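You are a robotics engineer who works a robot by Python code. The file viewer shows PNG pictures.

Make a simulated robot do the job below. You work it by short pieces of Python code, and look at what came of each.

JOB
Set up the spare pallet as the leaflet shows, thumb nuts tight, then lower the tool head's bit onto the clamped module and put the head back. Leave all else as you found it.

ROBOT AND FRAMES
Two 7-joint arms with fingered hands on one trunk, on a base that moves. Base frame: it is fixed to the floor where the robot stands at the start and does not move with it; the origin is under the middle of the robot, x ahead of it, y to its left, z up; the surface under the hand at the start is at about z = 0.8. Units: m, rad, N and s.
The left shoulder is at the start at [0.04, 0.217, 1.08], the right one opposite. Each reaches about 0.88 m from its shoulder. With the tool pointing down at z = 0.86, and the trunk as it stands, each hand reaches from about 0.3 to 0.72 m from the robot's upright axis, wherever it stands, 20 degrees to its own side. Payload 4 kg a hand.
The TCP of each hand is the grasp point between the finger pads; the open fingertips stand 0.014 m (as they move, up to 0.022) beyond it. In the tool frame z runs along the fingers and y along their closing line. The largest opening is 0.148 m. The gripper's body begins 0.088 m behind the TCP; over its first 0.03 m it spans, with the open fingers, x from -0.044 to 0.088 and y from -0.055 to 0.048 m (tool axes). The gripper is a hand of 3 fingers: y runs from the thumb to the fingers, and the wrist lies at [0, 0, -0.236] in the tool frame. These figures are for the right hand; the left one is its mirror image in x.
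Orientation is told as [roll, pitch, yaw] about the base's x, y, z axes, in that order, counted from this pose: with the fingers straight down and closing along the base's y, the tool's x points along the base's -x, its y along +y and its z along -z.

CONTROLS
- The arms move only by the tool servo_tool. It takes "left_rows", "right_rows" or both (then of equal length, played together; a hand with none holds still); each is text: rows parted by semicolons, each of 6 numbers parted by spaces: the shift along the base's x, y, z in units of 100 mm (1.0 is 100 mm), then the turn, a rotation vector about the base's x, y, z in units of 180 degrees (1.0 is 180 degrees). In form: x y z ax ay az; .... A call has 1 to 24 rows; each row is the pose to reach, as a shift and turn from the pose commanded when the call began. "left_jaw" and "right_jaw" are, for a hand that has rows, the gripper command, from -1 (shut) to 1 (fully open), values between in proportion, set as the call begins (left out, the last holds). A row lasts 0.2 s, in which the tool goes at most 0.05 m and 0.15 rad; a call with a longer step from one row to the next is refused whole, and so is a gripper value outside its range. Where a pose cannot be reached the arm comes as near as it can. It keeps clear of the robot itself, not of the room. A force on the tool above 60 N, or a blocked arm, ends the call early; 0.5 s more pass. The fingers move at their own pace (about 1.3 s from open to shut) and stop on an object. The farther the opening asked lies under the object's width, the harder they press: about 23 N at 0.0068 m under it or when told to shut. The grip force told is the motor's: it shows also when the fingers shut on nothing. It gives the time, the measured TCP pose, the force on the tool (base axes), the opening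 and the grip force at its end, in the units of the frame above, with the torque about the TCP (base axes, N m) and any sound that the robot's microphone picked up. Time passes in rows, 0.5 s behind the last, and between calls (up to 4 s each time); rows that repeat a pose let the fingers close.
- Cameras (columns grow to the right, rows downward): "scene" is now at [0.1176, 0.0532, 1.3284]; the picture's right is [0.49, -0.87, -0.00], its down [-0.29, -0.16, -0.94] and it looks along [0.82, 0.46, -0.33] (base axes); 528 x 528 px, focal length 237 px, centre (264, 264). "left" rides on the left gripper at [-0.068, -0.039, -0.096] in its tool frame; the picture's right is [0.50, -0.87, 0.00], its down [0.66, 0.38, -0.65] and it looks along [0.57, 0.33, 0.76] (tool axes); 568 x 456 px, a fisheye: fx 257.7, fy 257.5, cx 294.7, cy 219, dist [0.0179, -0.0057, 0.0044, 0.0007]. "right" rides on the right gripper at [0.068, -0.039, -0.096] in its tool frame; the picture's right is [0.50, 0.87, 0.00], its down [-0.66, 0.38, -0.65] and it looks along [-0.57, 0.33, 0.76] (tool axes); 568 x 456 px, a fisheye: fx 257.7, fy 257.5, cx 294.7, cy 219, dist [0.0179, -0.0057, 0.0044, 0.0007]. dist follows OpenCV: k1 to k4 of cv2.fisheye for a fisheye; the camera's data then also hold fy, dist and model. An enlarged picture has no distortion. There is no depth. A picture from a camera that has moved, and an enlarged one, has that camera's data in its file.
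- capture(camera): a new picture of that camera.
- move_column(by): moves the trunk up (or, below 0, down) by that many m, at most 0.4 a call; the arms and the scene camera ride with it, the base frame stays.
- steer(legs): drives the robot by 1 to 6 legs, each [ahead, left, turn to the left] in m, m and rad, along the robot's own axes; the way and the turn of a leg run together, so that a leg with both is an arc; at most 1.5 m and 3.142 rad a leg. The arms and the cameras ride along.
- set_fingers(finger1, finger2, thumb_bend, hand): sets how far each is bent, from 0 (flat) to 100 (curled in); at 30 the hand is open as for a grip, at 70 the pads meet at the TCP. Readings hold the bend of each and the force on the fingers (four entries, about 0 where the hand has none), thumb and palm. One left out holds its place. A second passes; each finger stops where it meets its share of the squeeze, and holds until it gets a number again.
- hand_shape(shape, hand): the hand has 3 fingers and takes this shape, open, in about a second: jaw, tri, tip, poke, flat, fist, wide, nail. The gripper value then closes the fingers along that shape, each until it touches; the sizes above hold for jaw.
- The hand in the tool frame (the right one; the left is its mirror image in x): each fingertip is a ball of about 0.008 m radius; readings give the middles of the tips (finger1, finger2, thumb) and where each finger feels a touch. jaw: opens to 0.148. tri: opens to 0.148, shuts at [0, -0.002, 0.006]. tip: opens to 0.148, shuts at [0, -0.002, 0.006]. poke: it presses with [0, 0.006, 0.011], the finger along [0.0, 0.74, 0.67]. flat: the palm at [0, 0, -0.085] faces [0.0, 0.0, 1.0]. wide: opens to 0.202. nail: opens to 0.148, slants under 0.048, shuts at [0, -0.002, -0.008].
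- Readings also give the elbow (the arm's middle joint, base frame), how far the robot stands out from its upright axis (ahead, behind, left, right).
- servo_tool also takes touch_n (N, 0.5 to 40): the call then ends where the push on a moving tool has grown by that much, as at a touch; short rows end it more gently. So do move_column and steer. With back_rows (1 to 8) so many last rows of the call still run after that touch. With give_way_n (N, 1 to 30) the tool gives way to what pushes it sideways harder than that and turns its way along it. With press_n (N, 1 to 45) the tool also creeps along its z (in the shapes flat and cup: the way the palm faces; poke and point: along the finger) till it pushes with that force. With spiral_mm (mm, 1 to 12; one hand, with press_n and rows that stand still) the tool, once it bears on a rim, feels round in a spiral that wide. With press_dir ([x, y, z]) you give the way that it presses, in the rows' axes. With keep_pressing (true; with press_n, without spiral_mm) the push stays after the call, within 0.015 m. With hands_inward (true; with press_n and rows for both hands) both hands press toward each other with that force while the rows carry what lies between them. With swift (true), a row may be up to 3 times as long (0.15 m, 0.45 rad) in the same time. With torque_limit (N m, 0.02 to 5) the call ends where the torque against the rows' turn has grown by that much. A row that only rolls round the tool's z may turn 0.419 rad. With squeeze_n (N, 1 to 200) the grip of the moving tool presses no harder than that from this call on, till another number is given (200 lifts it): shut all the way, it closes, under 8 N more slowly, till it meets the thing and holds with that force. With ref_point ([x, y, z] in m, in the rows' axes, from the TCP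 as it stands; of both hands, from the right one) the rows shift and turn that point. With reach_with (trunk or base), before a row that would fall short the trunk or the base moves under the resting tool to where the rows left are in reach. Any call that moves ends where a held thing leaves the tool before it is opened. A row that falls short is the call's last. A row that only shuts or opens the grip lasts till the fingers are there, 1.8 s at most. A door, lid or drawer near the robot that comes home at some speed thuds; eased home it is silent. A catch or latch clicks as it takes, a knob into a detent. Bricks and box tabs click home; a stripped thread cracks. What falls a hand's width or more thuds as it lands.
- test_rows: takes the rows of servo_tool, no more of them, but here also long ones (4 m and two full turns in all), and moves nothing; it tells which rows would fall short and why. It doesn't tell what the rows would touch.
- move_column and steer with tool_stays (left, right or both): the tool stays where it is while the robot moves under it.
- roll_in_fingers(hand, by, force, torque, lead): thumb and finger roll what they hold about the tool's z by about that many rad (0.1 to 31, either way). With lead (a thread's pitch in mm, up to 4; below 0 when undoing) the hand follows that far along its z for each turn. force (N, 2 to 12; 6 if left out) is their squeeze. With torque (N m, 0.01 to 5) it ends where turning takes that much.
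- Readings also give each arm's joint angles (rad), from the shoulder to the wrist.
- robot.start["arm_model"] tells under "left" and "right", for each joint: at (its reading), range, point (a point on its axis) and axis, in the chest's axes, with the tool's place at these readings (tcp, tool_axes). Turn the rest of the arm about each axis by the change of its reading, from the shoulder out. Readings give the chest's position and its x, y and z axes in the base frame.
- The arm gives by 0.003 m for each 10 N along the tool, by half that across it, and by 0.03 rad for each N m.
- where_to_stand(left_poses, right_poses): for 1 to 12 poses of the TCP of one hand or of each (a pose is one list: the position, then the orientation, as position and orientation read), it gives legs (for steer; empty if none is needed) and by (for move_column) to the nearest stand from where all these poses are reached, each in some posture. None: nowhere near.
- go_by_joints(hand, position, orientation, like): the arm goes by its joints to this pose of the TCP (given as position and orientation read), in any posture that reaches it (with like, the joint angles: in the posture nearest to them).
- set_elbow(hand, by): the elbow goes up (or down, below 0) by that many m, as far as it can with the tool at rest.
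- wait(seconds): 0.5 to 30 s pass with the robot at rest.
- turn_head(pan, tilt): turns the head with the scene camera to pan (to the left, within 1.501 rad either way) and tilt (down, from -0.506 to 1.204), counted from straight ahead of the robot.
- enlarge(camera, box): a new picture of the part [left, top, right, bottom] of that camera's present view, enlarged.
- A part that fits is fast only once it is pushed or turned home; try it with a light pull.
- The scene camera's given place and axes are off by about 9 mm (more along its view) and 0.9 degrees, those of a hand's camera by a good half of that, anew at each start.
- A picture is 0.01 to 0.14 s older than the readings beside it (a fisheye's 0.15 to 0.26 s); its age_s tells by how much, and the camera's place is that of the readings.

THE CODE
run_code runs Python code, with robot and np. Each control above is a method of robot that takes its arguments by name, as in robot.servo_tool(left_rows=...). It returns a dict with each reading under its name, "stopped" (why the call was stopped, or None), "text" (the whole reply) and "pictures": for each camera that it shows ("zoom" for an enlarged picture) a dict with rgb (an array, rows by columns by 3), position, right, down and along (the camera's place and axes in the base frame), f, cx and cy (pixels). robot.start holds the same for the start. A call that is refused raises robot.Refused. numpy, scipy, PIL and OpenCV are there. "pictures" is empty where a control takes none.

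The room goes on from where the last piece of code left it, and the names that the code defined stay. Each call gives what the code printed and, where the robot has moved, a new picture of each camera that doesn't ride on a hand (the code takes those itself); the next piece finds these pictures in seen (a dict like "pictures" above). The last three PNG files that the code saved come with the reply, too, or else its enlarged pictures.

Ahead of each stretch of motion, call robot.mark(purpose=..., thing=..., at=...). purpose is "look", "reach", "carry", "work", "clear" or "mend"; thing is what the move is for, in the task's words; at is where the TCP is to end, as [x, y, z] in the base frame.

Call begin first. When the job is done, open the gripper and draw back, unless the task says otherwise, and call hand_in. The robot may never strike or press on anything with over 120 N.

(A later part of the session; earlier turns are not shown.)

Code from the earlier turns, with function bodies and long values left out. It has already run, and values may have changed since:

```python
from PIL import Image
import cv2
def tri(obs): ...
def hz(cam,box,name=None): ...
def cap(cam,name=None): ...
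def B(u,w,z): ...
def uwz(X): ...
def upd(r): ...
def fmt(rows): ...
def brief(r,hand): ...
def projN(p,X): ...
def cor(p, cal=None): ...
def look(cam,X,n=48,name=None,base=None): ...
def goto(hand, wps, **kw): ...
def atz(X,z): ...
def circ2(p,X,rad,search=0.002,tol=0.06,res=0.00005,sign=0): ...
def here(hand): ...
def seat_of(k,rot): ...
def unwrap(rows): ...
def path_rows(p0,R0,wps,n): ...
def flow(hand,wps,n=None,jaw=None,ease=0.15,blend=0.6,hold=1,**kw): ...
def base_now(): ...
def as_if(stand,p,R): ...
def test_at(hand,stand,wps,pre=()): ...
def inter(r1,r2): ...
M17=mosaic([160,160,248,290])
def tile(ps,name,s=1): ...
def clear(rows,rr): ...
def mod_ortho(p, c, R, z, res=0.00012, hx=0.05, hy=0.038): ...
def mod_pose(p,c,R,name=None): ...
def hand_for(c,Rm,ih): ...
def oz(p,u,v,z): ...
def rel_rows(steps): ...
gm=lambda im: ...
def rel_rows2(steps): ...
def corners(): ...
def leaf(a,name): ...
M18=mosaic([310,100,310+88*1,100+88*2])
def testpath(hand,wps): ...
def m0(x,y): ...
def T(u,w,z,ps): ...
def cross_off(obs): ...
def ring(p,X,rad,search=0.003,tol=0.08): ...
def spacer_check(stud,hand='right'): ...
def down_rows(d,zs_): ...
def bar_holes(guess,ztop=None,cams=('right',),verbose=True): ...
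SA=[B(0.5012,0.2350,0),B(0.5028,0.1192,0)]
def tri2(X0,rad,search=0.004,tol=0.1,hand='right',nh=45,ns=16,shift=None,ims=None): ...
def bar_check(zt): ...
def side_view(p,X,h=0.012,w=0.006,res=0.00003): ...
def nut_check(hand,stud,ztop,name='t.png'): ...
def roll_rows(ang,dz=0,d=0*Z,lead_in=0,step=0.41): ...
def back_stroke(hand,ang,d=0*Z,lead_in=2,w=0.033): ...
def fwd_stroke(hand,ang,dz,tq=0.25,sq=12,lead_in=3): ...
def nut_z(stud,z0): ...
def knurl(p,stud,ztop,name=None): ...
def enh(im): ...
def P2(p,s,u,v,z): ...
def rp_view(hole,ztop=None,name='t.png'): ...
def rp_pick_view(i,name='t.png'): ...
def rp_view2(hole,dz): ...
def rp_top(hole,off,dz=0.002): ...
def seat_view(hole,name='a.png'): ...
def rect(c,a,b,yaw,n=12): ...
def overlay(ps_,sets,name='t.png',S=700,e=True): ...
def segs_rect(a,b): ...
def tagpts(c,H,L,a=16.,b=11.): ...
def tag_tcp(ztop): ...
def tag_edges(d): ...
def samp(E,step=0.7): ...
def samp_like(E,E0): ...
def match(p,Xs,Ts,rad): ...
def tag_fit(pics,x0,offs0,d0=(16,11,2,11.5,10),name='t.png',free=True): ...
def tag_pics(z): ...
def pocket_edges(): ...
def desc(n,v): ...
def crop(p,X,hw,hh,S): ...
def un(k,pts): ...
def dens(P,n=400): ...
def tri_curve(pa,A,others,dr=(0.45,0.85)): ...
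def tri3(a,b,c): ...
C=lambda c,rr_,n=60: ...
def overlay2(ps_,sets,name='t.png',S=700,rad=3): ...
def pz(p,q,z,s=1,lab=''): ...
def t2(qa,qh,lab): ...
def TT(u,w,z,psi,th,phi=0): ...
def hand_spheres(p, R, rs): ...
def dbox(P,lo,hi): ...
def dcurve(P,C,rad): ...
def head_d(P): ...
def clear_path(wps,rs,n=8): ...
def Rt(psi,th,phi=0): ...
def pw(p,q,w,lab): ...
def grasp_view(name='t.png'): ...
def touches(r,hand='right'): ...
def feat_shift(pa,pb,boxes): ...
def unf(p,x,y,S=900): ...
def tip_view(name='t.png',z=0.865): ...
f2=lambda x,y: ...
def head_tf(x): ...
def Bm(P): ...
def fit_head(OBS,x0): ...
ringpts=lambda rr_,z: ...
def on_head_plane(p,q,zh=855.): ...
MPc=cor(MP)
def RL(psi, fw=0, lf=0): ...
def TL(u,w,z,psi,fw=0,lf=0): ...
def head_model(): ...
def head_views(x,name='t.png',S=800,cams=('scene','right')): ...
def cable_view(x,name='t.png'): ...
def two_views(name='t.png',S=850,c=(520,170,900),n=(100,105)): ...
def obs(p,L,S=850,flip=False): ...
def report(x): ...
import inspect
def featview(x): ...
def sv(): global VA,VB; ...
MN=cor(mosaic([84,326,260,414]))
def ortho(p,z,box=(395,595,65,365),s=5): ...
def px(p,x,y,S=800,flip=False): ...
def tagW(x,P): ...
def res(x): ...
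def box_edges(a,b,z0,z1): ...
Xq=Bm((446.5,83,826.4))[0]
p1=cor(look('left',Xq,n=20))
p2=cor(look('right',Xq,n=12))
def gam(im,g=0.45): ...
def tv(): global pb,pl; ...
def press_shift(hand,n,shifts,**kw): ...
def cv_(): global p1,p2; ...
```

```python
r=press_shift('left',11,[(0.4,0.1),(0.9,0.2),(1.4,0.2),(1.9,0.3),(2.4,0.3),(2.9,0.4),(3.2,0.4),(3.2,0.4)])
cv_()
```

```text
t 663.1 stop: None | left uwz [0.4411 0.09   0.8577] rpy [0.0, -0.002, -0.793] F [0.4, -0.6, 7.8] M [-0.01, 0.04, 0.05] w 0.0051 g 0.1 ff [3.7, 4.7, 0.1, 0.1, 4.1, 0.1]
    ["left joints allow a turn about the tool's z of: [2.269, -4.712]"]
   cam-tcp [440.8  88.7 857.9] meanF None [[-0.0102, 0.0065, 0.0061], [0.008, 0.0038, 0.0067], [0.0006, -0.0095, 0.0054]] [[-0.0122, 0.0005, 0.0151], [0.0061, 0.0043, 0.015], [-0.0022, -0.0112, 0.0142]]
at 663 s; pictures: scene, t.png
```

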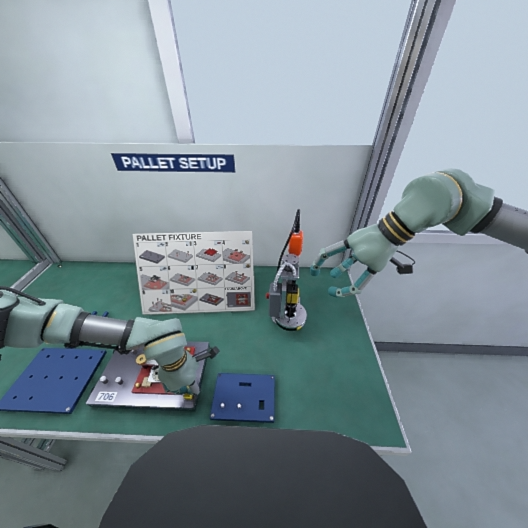

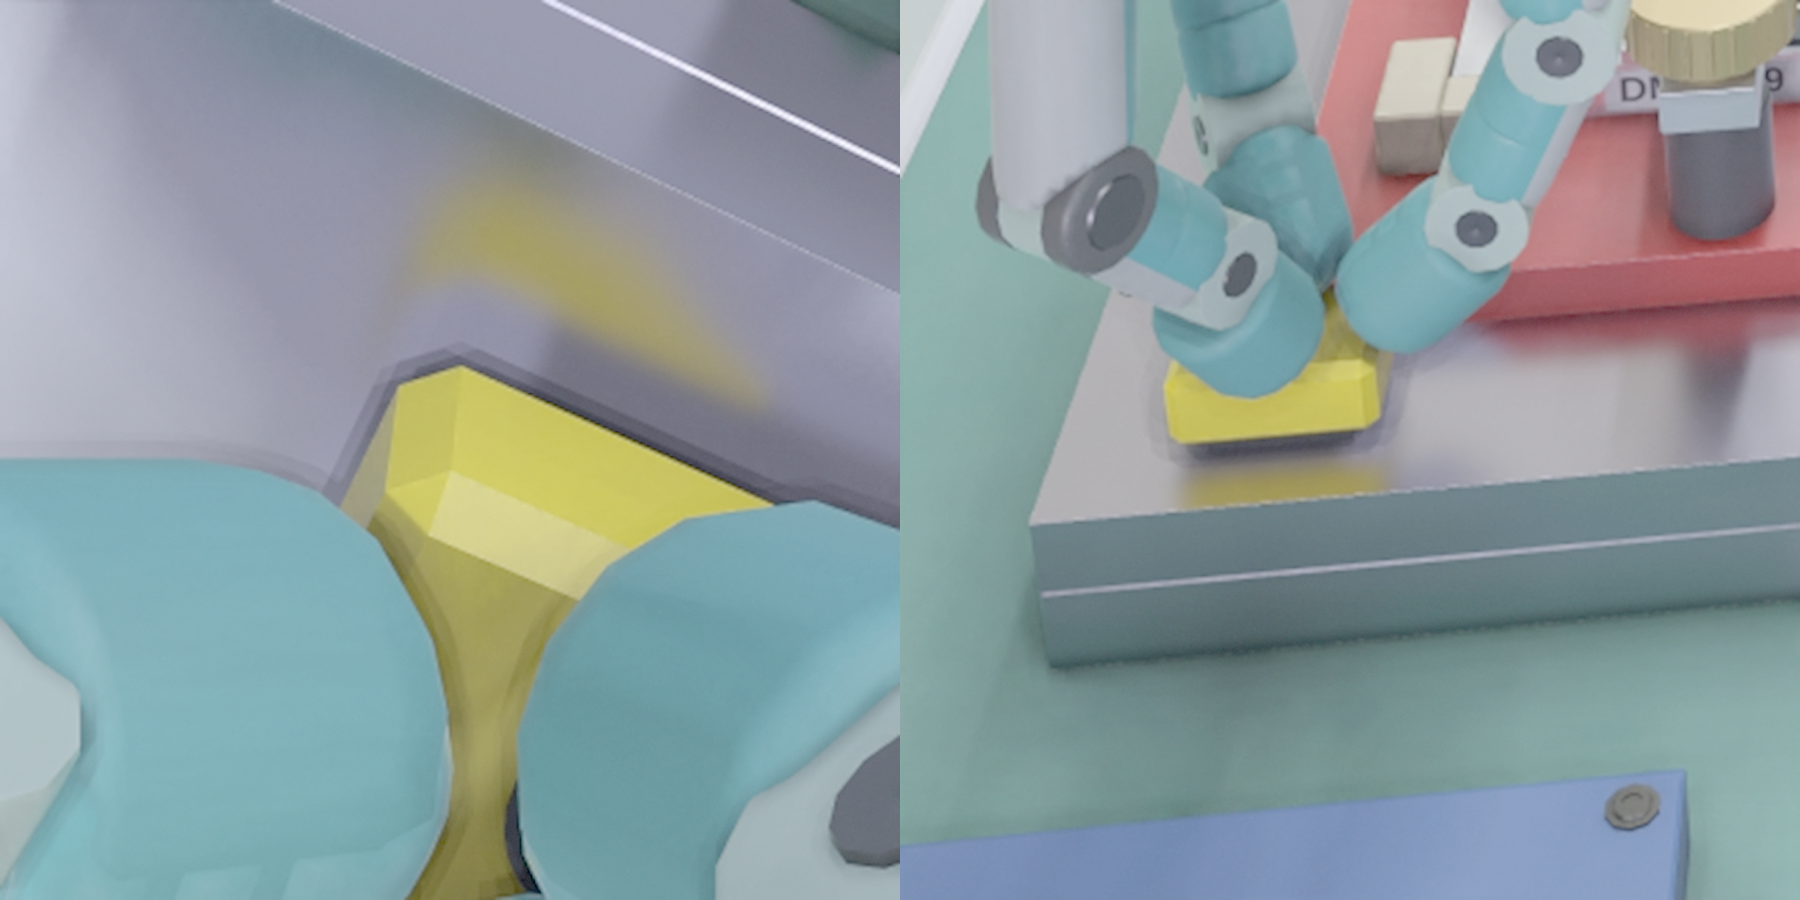

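```python
r=press_shift('left',20,[(-0.3,0),(-0.6,0),(-0.9,0),(-1.2,0)]+[(-1.2,0)]*5)
cv_()
```

```text
t 665.0 stop: None | left uwz [0.4422 0.0892 0.8554] rpy [0.002, -0.003, -0.793] F [2.3, 2.3, 19.1] M [0.05, 0.12, -0.02] w 0.0036 g 0.0 ff [4.2, 13.9, 0.1, 0.0, 7.8, 0.1]
    ["left joints allow a turn about the tool's z of: [2.269, -4.538]", 'heard: snap']
   cam-tcp [441.9  88.5 855.5] meanF [2.05, 0.55, 20.02] [[-0.0089, 0.0056, 0.0062], [0.0081, 0.0058, 0.006], [0.0006, -0.0095, 0.0054]] [[-0.0086, 0.0019, 0.0144], [0.0077, 0.0021, 0.0138], [0.003, -0.0095, 0.0153]]
at 665 s; pictures: scene, t.png
```

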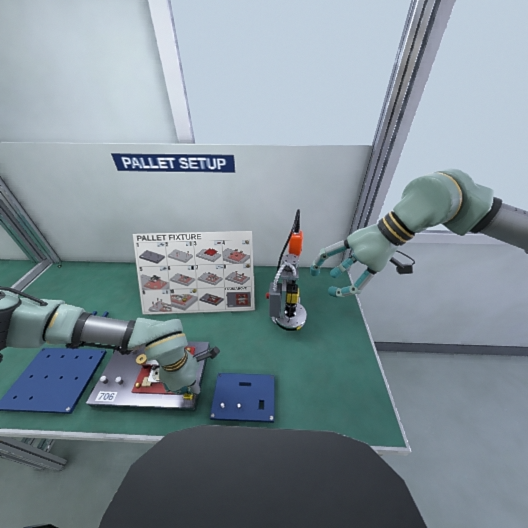

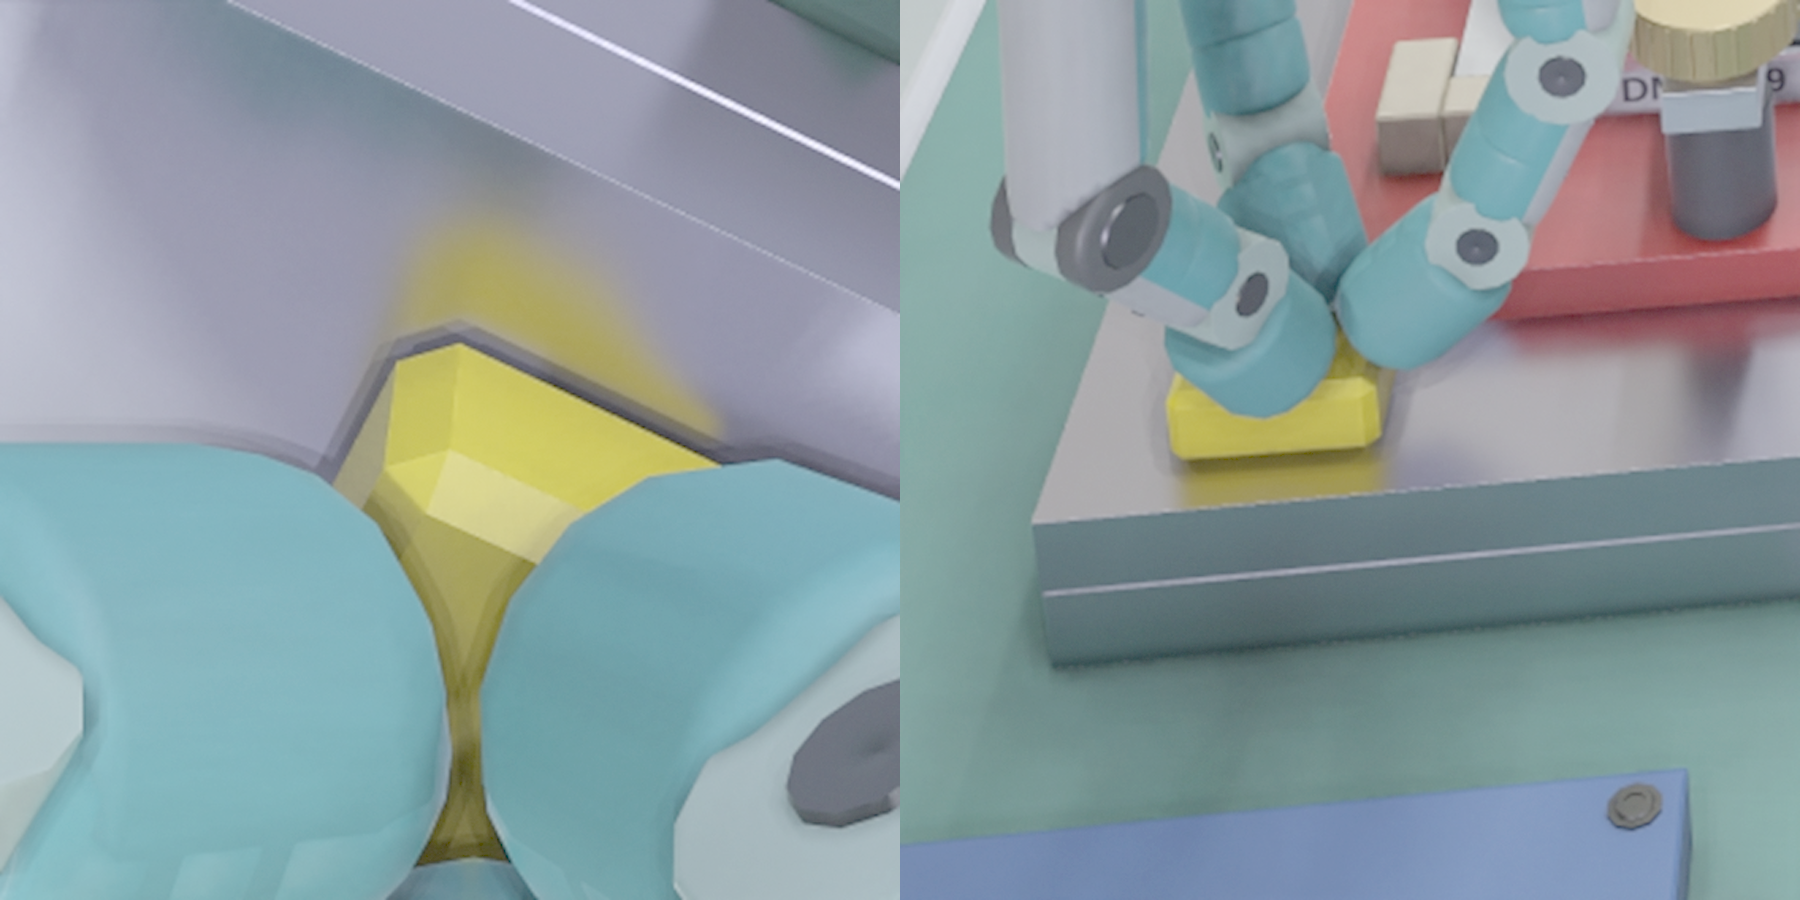

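```python
robot.mark(purpose="clear", thing="tag", at=[float(v) for v in B(0.430,0.200,0.970)])
r=goto('left',[TL(441,88.5,875,-33,0,0)+(0.01,),TL(438,92,915,-33,0,0)+(0.025,),TL(432,140,960,-20,0,0)+(0.04,),TL(430,200,970,0,0,0)+(0.04,)],astep=0.14,hold=1)
l=cap('left'); Image.fromarray(cv2.resize(l['rgb'],(1136,912),interpolation=cv2.INTER_CUBIC)).save('t2.png')
pb=cor(look('right',Bm((495,150,845))[0],n=42)); Image.fromarray(gam(cv2.resize(np.ascontiguousarray(pb['rgb'][::-1,::-1]),(1000,1000),interpolation=cv2.INTER_CUBIC),0.8)).save('t.png')
```

```text
t 667.4 stop: None | left uwz [0.4291 0.2017 0.962 ] rpy [-0.008, 0.001, -0.22] F [0.1, -0.6, 1.0] M [0.0, 0.01, 0.07] w 0.0054 g 0.1 ff [0.1, 0.0, 0.0, 0.0, 0.0, 0.0]
    ["left joints allow a turn about the tool's z of: [2.269, -4.189]"]
   cam-tcp [428.1 201.2 961.2] [-0.0092  0.0012  0.0017] aim [430. 200. 970.]
at 667 s; pictures: scene, t2.png, t.png
```

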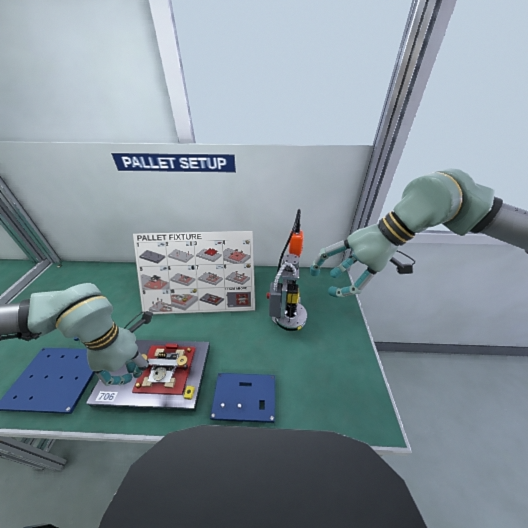

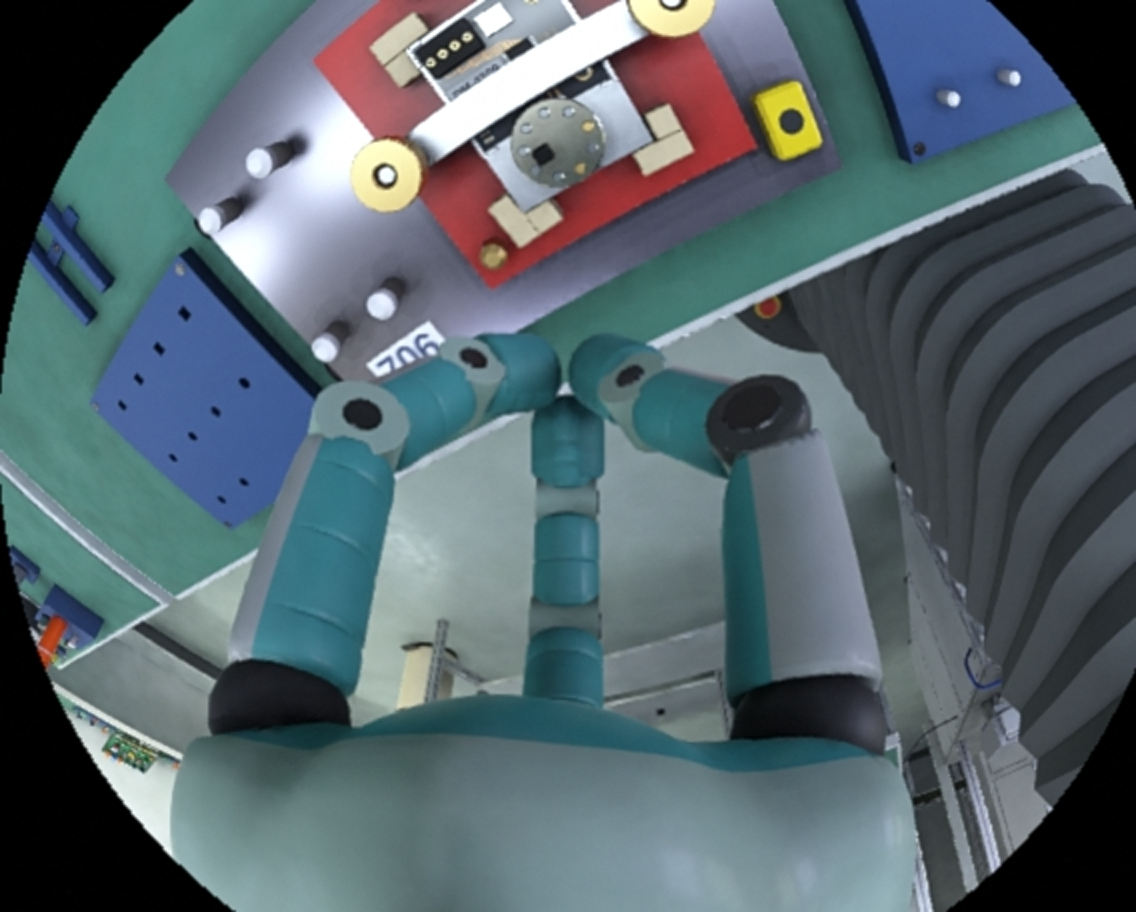

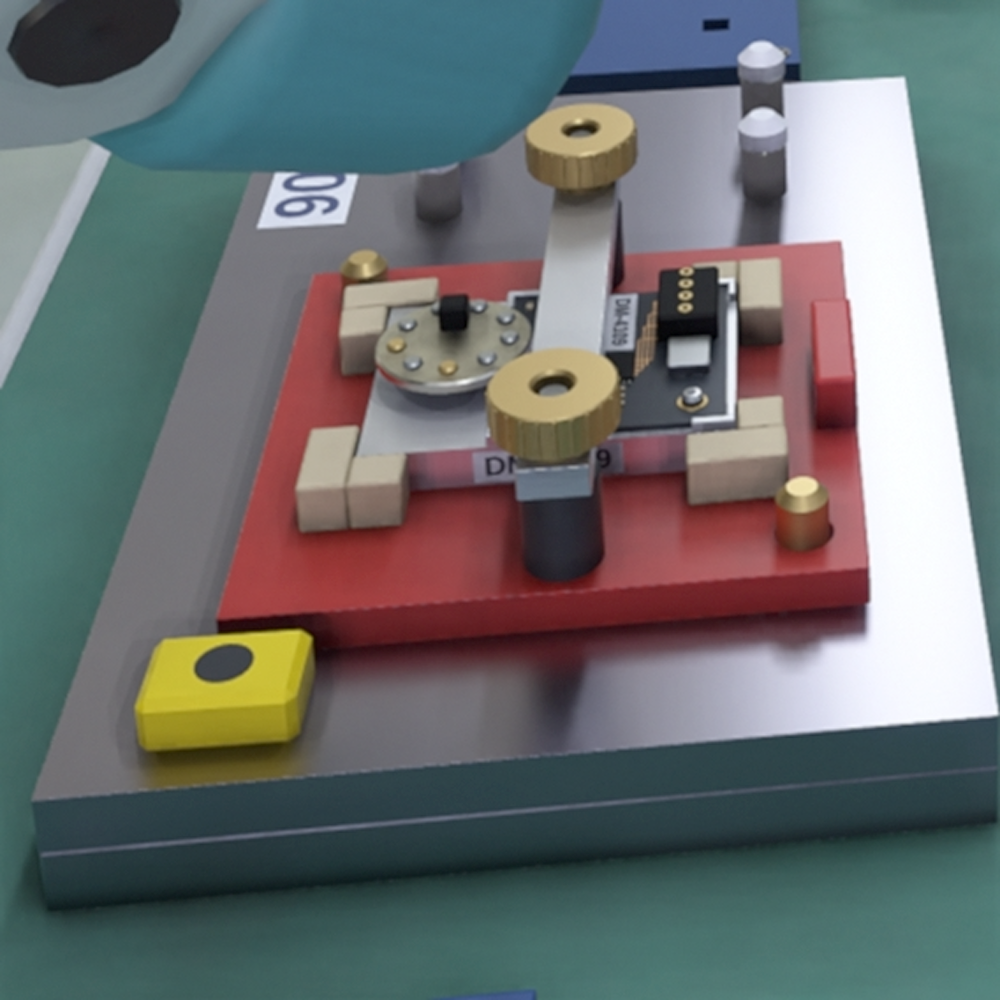

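```python
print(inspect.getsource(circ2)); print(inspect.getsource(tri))
ims=[]
for i,nm in ((0,'left nut (was 13.1)'),(1,'right nut (was 10.4)')):
    for cam,n in (('scene',14),('right',12)):
        try:
            p=cor(look(cam,atz(SA[i],0.876),n=n)); print(nm,cam,end=' '); ph,im=knurl(p,SA[i],0.8795); ims.append(cv2.resize(p['rgb'],(450,450),interpolation=cv2.INTER_CUBIC))
        except Exception as e: print('fail',e)
row2=[]
for X,n in ((atz(SA[0],0.876),30),(atz(SA[1],0.876),34),(Bm((444,232.5,845))[0],20),(Bm((452,145,842))[0],26)):
    p=cor(look('left',X,n=n)); row2.append(cv2.resize(p['rgb'],(450,450),interpolation=cv2.INTER_CUBIC))
Image.fromarray(np.vstack([np.hstack(ims),np.hstack(row2)])).save('t.png')
```

```text
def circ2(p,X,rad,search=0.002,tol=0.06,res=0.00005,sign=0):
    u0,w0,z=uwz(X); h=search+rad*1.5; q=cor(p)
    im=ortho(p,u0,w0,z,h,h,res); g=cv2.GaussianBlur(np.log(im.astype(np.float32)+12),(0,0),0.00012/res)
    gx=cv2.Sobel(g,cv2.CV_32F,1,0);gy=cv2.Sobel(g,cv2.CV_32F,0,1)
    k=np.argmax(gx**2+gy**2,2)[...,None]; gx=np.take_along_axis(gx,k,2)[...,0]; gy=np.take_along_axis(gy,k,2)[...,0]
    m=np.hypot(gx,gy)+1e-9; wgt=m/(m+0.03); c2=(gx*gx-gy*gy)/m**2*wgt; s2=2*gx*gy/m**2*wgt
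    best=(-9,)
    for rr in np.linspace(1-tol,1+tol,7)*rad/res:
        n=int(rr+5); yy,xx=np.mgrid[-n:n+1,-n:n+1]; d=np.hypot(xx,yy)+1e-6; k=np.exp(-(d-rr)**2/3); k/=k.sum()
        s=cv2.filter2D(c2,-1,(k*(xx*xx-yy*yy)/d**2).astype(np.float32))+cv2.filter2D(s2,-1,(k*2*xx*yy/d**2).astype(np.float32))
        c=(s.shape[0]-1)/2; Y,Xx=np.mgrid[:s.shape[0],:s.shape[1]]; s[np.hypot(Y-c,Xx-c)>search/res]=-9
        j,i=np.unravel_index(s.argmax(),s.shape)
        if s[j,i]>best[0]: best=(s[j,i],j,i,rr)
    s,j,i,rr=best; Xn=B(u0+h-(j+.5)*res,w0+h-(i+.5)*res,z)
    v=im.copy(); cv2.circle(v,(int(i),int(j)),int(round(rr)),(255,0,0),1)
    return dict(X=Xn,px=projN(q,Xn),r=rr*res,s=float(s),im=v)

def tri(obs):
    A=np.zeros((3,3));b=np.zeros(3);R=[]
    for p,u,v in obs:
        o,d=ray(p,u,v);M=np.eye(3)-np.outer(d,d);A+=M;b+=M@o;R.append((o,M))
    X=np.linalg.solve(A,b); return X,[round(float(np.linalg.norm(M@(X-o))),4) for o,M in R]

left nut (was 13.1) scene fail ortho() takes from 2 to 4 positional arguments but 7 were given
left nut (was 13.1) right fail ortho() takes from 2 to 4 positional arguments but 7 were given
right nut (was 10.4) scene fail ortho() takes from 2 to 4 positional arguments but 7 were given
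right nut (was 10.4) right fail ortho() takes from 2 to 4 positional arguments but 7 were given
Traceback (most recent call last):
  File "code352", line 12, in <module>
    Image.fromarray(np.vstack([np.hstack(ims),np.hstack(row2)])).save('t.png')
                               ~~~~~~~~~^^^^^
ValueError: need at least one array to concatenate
at 667 s; pictures: 2474_zoom.png, 2476_zoom.png, 2478_zoom.png
```

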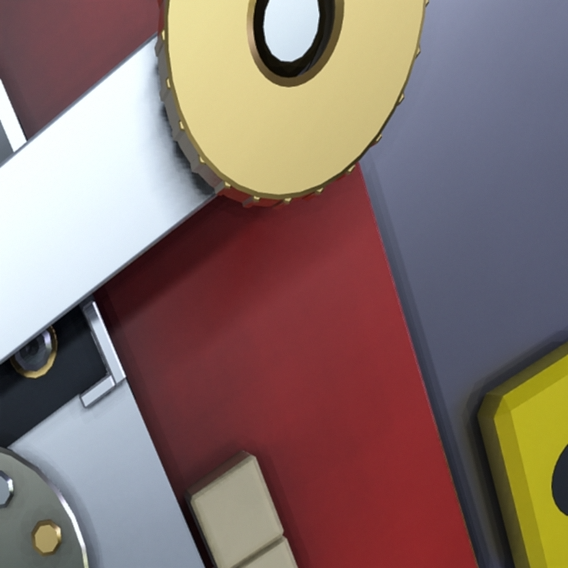

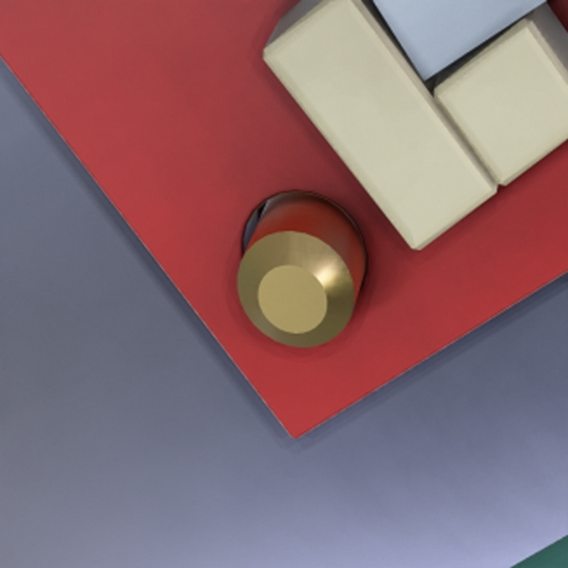

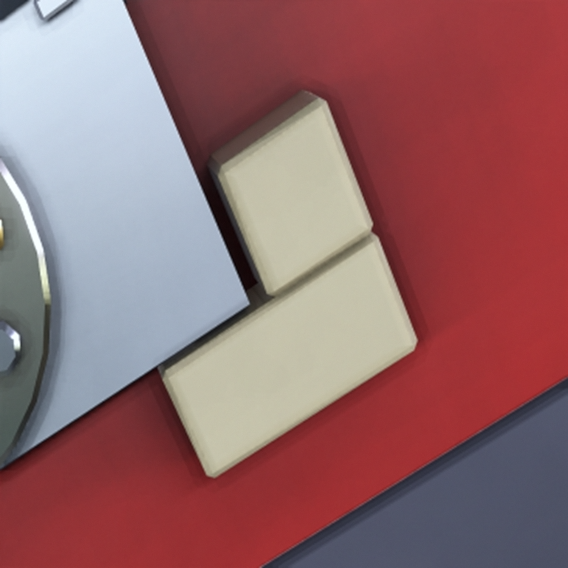

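```python
ortho_mm=ortho
def ortho(p,u0,w0,z,hu,hw,res):
    uu=u0+hu-(np.arange(int(round(2*hu/res)))+.5)*res; ww=w0+hw-(np.arange(int(round(2*hw/res)))+.5)*res
    Wg,Ug=np.meshgrid(ww,uu); P=Bm(np.stack([Ug.ravel(),Wg.ravel(),np.full(Ug.size,z)],1)*1e3); m=(projN(cor(p),P)-.5).astype(np.float32).reshape(*Ug.shape,2)
    return cv2.remap(p['rgb'],m[...,0],m[...,1],cv2.INTER_CUBIC)
ims=[];row2=[]
for i,nm in ((0,'left nut (was 13.1)'),(1,'right nut (was 10.4)')):
    for cam,n in (('scene',14),('right',12)):
        p=cor(look(cam,atz(SA[i],0.876),n=n)); print(nm,cam,end=' '); ph,im=knurl(p,SA[i],0.8795); ims.append(cv2.resize(p['rgb'],(450,450),interpolation=cv2.INTER_CUBIC)); row2.append(cv2.resize(enh(im),(450,200)))
for i in (0,1):
    try: print('before the fall',i,end=' '); knurl(MPc,SA[i],0.8795)
    except Exception as e: print(e)
Image.fromarray(np.vstack([np.hstack(ims),np.hstack(row2)])).save('t.png')
```

```text
left nut (was 13.1) scene knurl N 18 phase 5.8 deg r 0.0139 cam az -131
left nut (was 13.1) right knurl N 25 phase 7.0 deg r 0.013 cam az -85
right nut (was 10.4) scene knurl N 25 phase 5.3 deg r 0.0135 cam az -142
right nut (was 10.4) right knurl N 23 phase 0.7 deg r 0.013 cam az -84
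before the fall 0 knurl N 24 phase 1.7 deg r 0.0137 cam az -146
before the fall 1 knurl N 23 phase 6.0 deg r 0.0135 cam az -162
at 667 s; pictures: t.png
```

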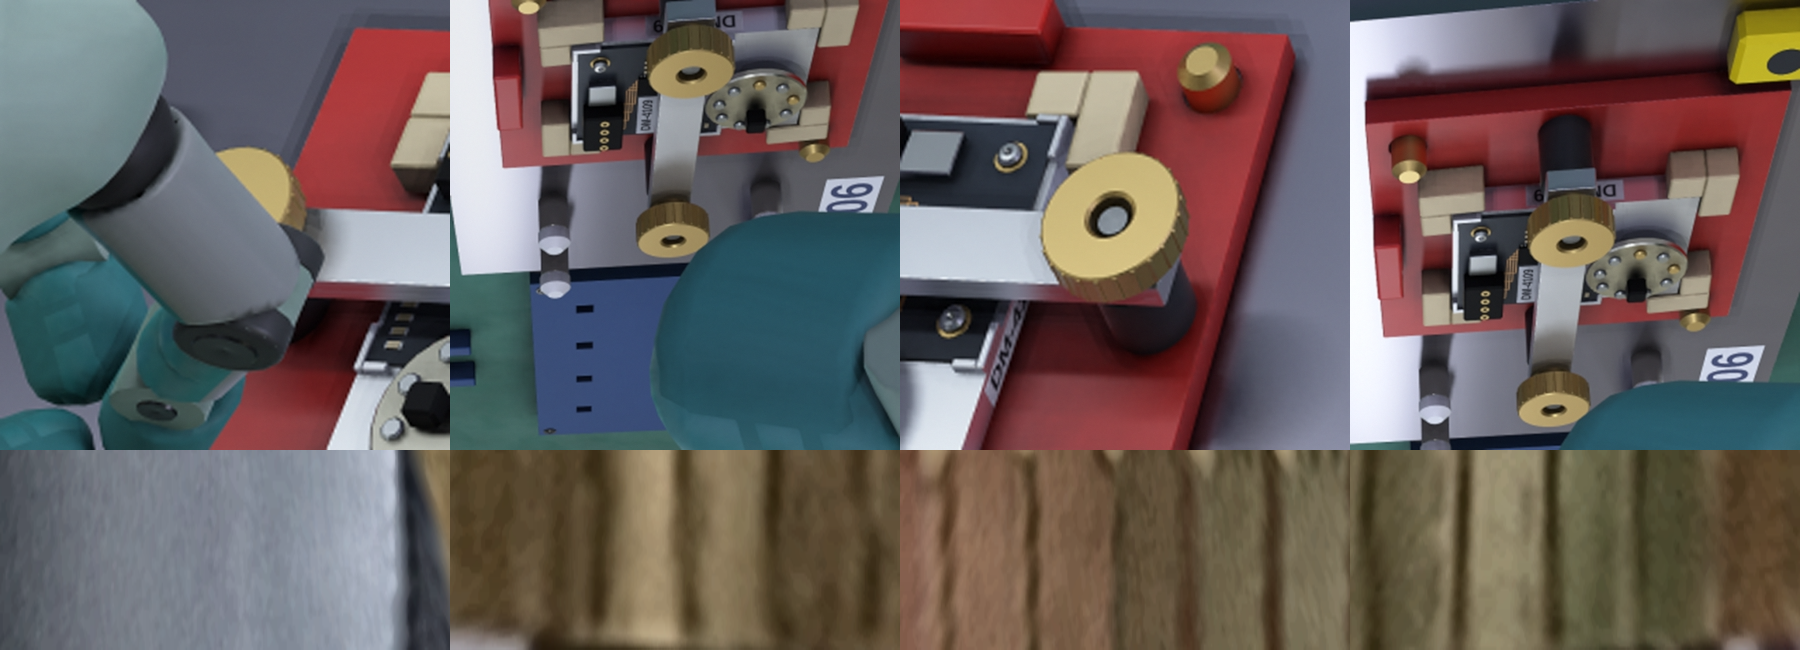

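```python
PLn=[cor(look('left',atz(SA[0],0.876),n=26)),cor(hz('left',[300,0,380,80]))]
PSn=cor(look('scene',atz(SA[1],0.876),n=14))
tiles=[]
for p,i in ((MPc,0),(MN,0),(PLn[0],0),(MPc,1),(PSn,1),(PLn[1],1)):
    u0,w0,_=uwz(SA[i]); tiles.append(enh(ortho(p,u0,w0,0.8795,0.022,0.022,0.044/600)))
Image.fromarray(np.vstack([np.hstack(tiles[:3]),np.hstack(tiles[3:])])).save('t.png')
big=[k for k,v in list(globals().items()) if isinstance(v,dict) and 'rgb' in v]; print(big)
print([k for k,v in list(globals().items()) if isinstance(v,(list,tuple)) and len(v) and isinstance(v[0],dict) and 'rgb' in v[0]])
```

```text
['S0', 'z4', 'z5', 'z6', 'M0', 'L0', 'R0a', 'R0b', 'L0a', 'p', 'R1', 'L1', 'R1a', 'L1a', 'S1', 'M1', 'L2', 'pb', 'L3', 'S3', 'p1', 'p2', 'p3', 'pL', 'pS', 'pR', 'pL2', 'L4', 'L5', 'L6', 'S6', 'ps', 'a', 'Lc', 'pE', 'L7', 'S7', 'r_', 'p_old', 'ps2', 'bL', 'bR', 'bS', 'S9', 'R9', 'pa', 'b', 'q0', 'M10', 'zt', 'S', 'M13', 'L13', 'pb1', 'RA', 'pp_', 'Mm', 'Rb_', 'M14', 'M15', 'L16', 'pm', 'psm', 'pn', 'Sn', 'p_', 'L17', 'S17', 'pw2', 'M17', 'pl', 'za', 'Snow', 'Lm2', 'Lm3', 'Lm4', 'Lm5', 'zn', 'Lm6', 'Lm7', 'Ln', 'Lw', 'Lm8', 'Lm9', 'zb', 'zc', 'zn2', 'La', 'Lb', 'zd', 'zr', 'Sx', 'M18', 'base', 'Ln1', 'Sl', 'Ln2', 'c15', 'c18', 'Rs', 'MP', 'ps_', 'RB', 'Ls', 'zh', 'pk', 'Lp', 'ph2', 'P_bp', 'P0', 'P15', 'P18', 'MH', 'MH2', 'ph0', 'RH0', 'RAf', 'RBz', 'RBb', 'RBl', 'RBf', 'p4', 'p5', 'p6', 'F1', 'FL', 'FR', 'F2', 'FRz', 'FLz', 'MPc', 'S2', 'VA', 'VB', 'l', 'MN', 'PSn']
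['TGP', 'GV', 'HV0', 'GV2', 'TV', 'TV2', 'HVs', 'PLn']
at 667 s; pictures: t.png
```

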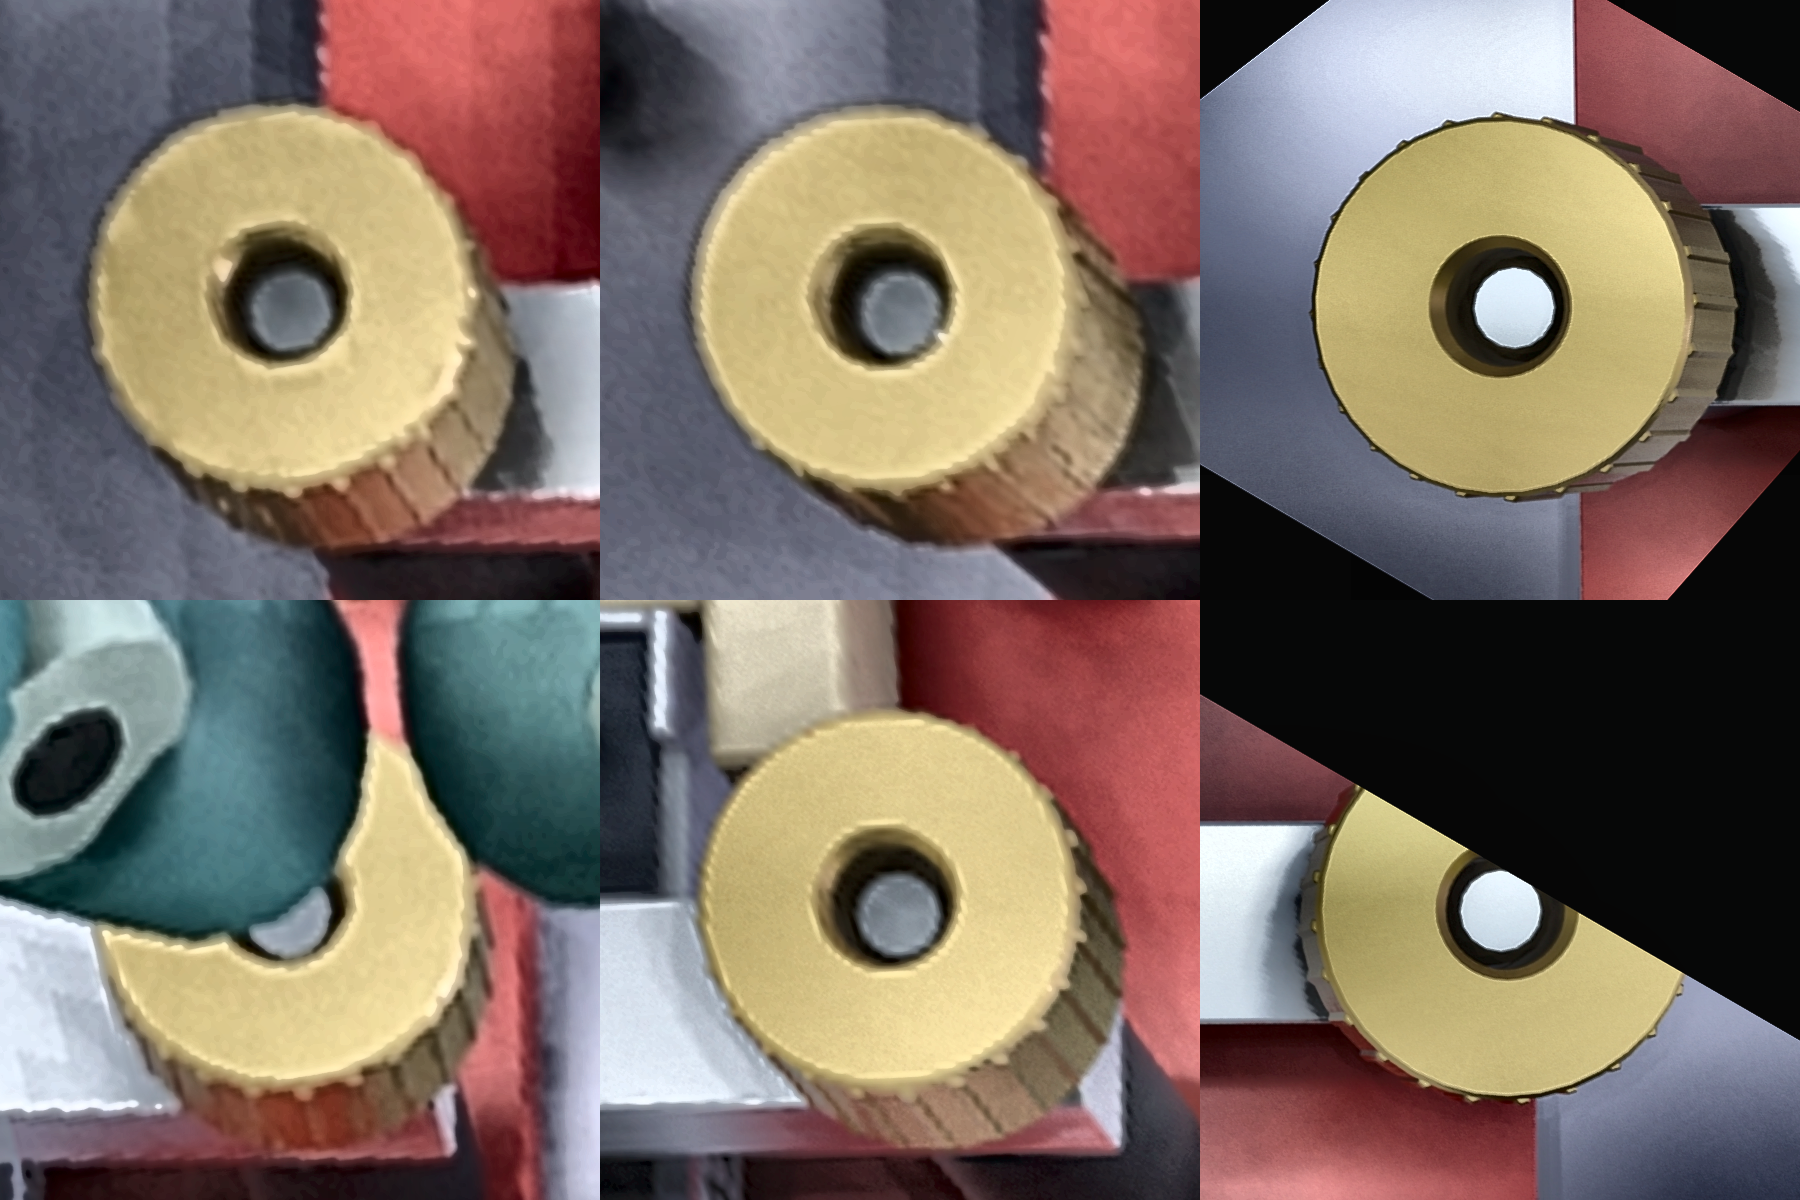

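```python
QS=cor(look('scene',Bm((497,150,845))[0],n=44)); QR=cor(look('right',Bm((497,150,845))[0],n=40))
Image.fromarray(np.hstack([cv2.resize(QS['rgb'],(950,950),interpolation=cv2.INTER_CUBIC),cv2.resize(np.ascontiguousarray(QR['rgb'][::-1,::-1]),(950,950),interpolation=cv2.INTER_CUBIC)])).save('t.png')
```

```text
at 667 s; pictures: t.png
```

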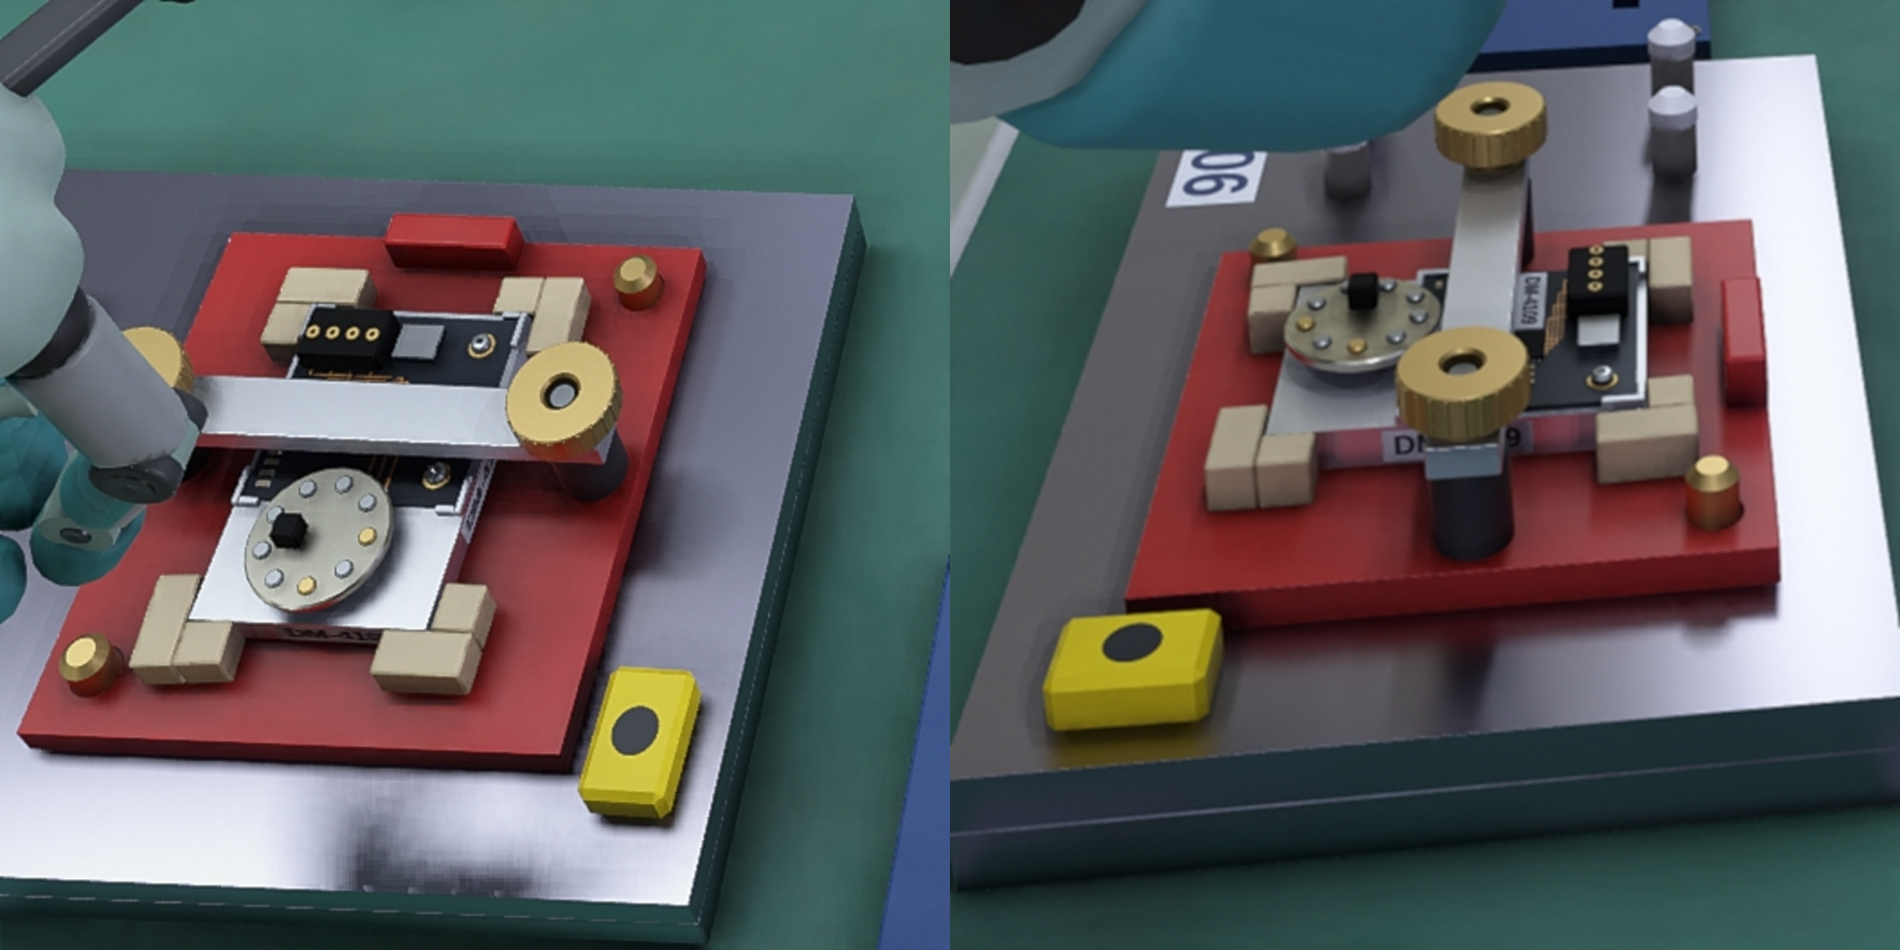

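```python
pts={'plate FR':((559,753),(1126,600)),'plate BR':((701,250),(1778,547)),'plate BL':((231,234),(1751,220)),'pallet BR':((852,196),None),
'brass back':((635,269),(1712,466)),'brass front':((79,657),(1273,236)),'tag disc':((635,730),(1132,642)),'nut R hole':((561,391),(1464,362)),
'BR block outer':((584,280),(1697,435)),'FR block outer':((462,673),(1205,465)),'BL block outer':((291,269),(1690,238)),'FL block outer':((131,666),(1254,266))}
for k,(a,b) in pts.items():
    if b is None: continue
    X,e=tri([(QS,*px(QS,*a,950)),(QR,*px(QR,*b,950,flip=True))]); print(k,(uwz(X)*1e3).round(1),e)
```

```text
plate FR [430.8 107.9 837. ] [0.0004, 0.0004]
plate BR [569.3 109.3 837.2] [0.0006, 0.0006]
plate BL [567.9 249.4 836.5] [0.0006, 0.0006]
brass back [555.4 122.2 849.9] [0.0006, 0.0006]
brass front [444.  233.7 848.5] [0.0011, 0.0011]
tag disc [435.8  89.2 840.8] [0.0005, 0.0005]
nut R hole [502.8 119.9 881.7] [0.0006, 0.0006]
BR block outer [552.2 136.4 848.3] [0.0006, 0.0006]
FR block outer [443.7 133.8 850.7] [0.0007, 0.0007]
BL block outer [551.4 221.2 848.6] [0.0007, 0.0007]
FL block outer [441.7 218.8 849.3] [0.0007, 0.0007]
at 667 s; pictures: none, as the robot has not moved
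```

```python
for nm in ['M15','M17','M18','MH','MH2','M0']:
    p=globals()[nm]; print(nm,p['rgb'].shape,(uwz(p['position'])*1e3).round(0),projN(cor(p),Bm([(555,121,848),(673.6,-108,966)])).round(0).tolist())
t=[]
for p in (cor(M18),cor(M17),QS):
    for z in (834.4,847.5):
        t.append(ortho_mm(p,z,box=(515,585,100,170),s=8))
Image.fromarray(np.vstack([np.hstack(t[0::2]),np.hstack(t[1::2])])).save('t.png')
```

```text
M15 (1584, 1056, 3) [ 191.  238. 1285.] [[-223.0, 1193.0], [335.0, 784.0]]
M17 (1056, 528, 3) [ 192.  238. 1285.] [[929.0, 924.0], [1488.0, 515.0]]
M18 (1056, 528, 3) [ 206.  303. 1287.] [[-101.0, 1240.0], [287.0, 771.0]]
MH (1056, 528, 3) [ 192.   26. 1479.] [[-414.0, 629.0], [93.0, 352.0]]
MH2 (1056, 528, 3) [ 193.   24. 1479.] [[-417.0, 845.0], [91.0, 567.0]]
M0 (1584, 2640, 3) [ 121.    5. 1296.] [[1272.0, 878.0], [1776.0, 498.0]]
at 667 s; pictures: t.png
```

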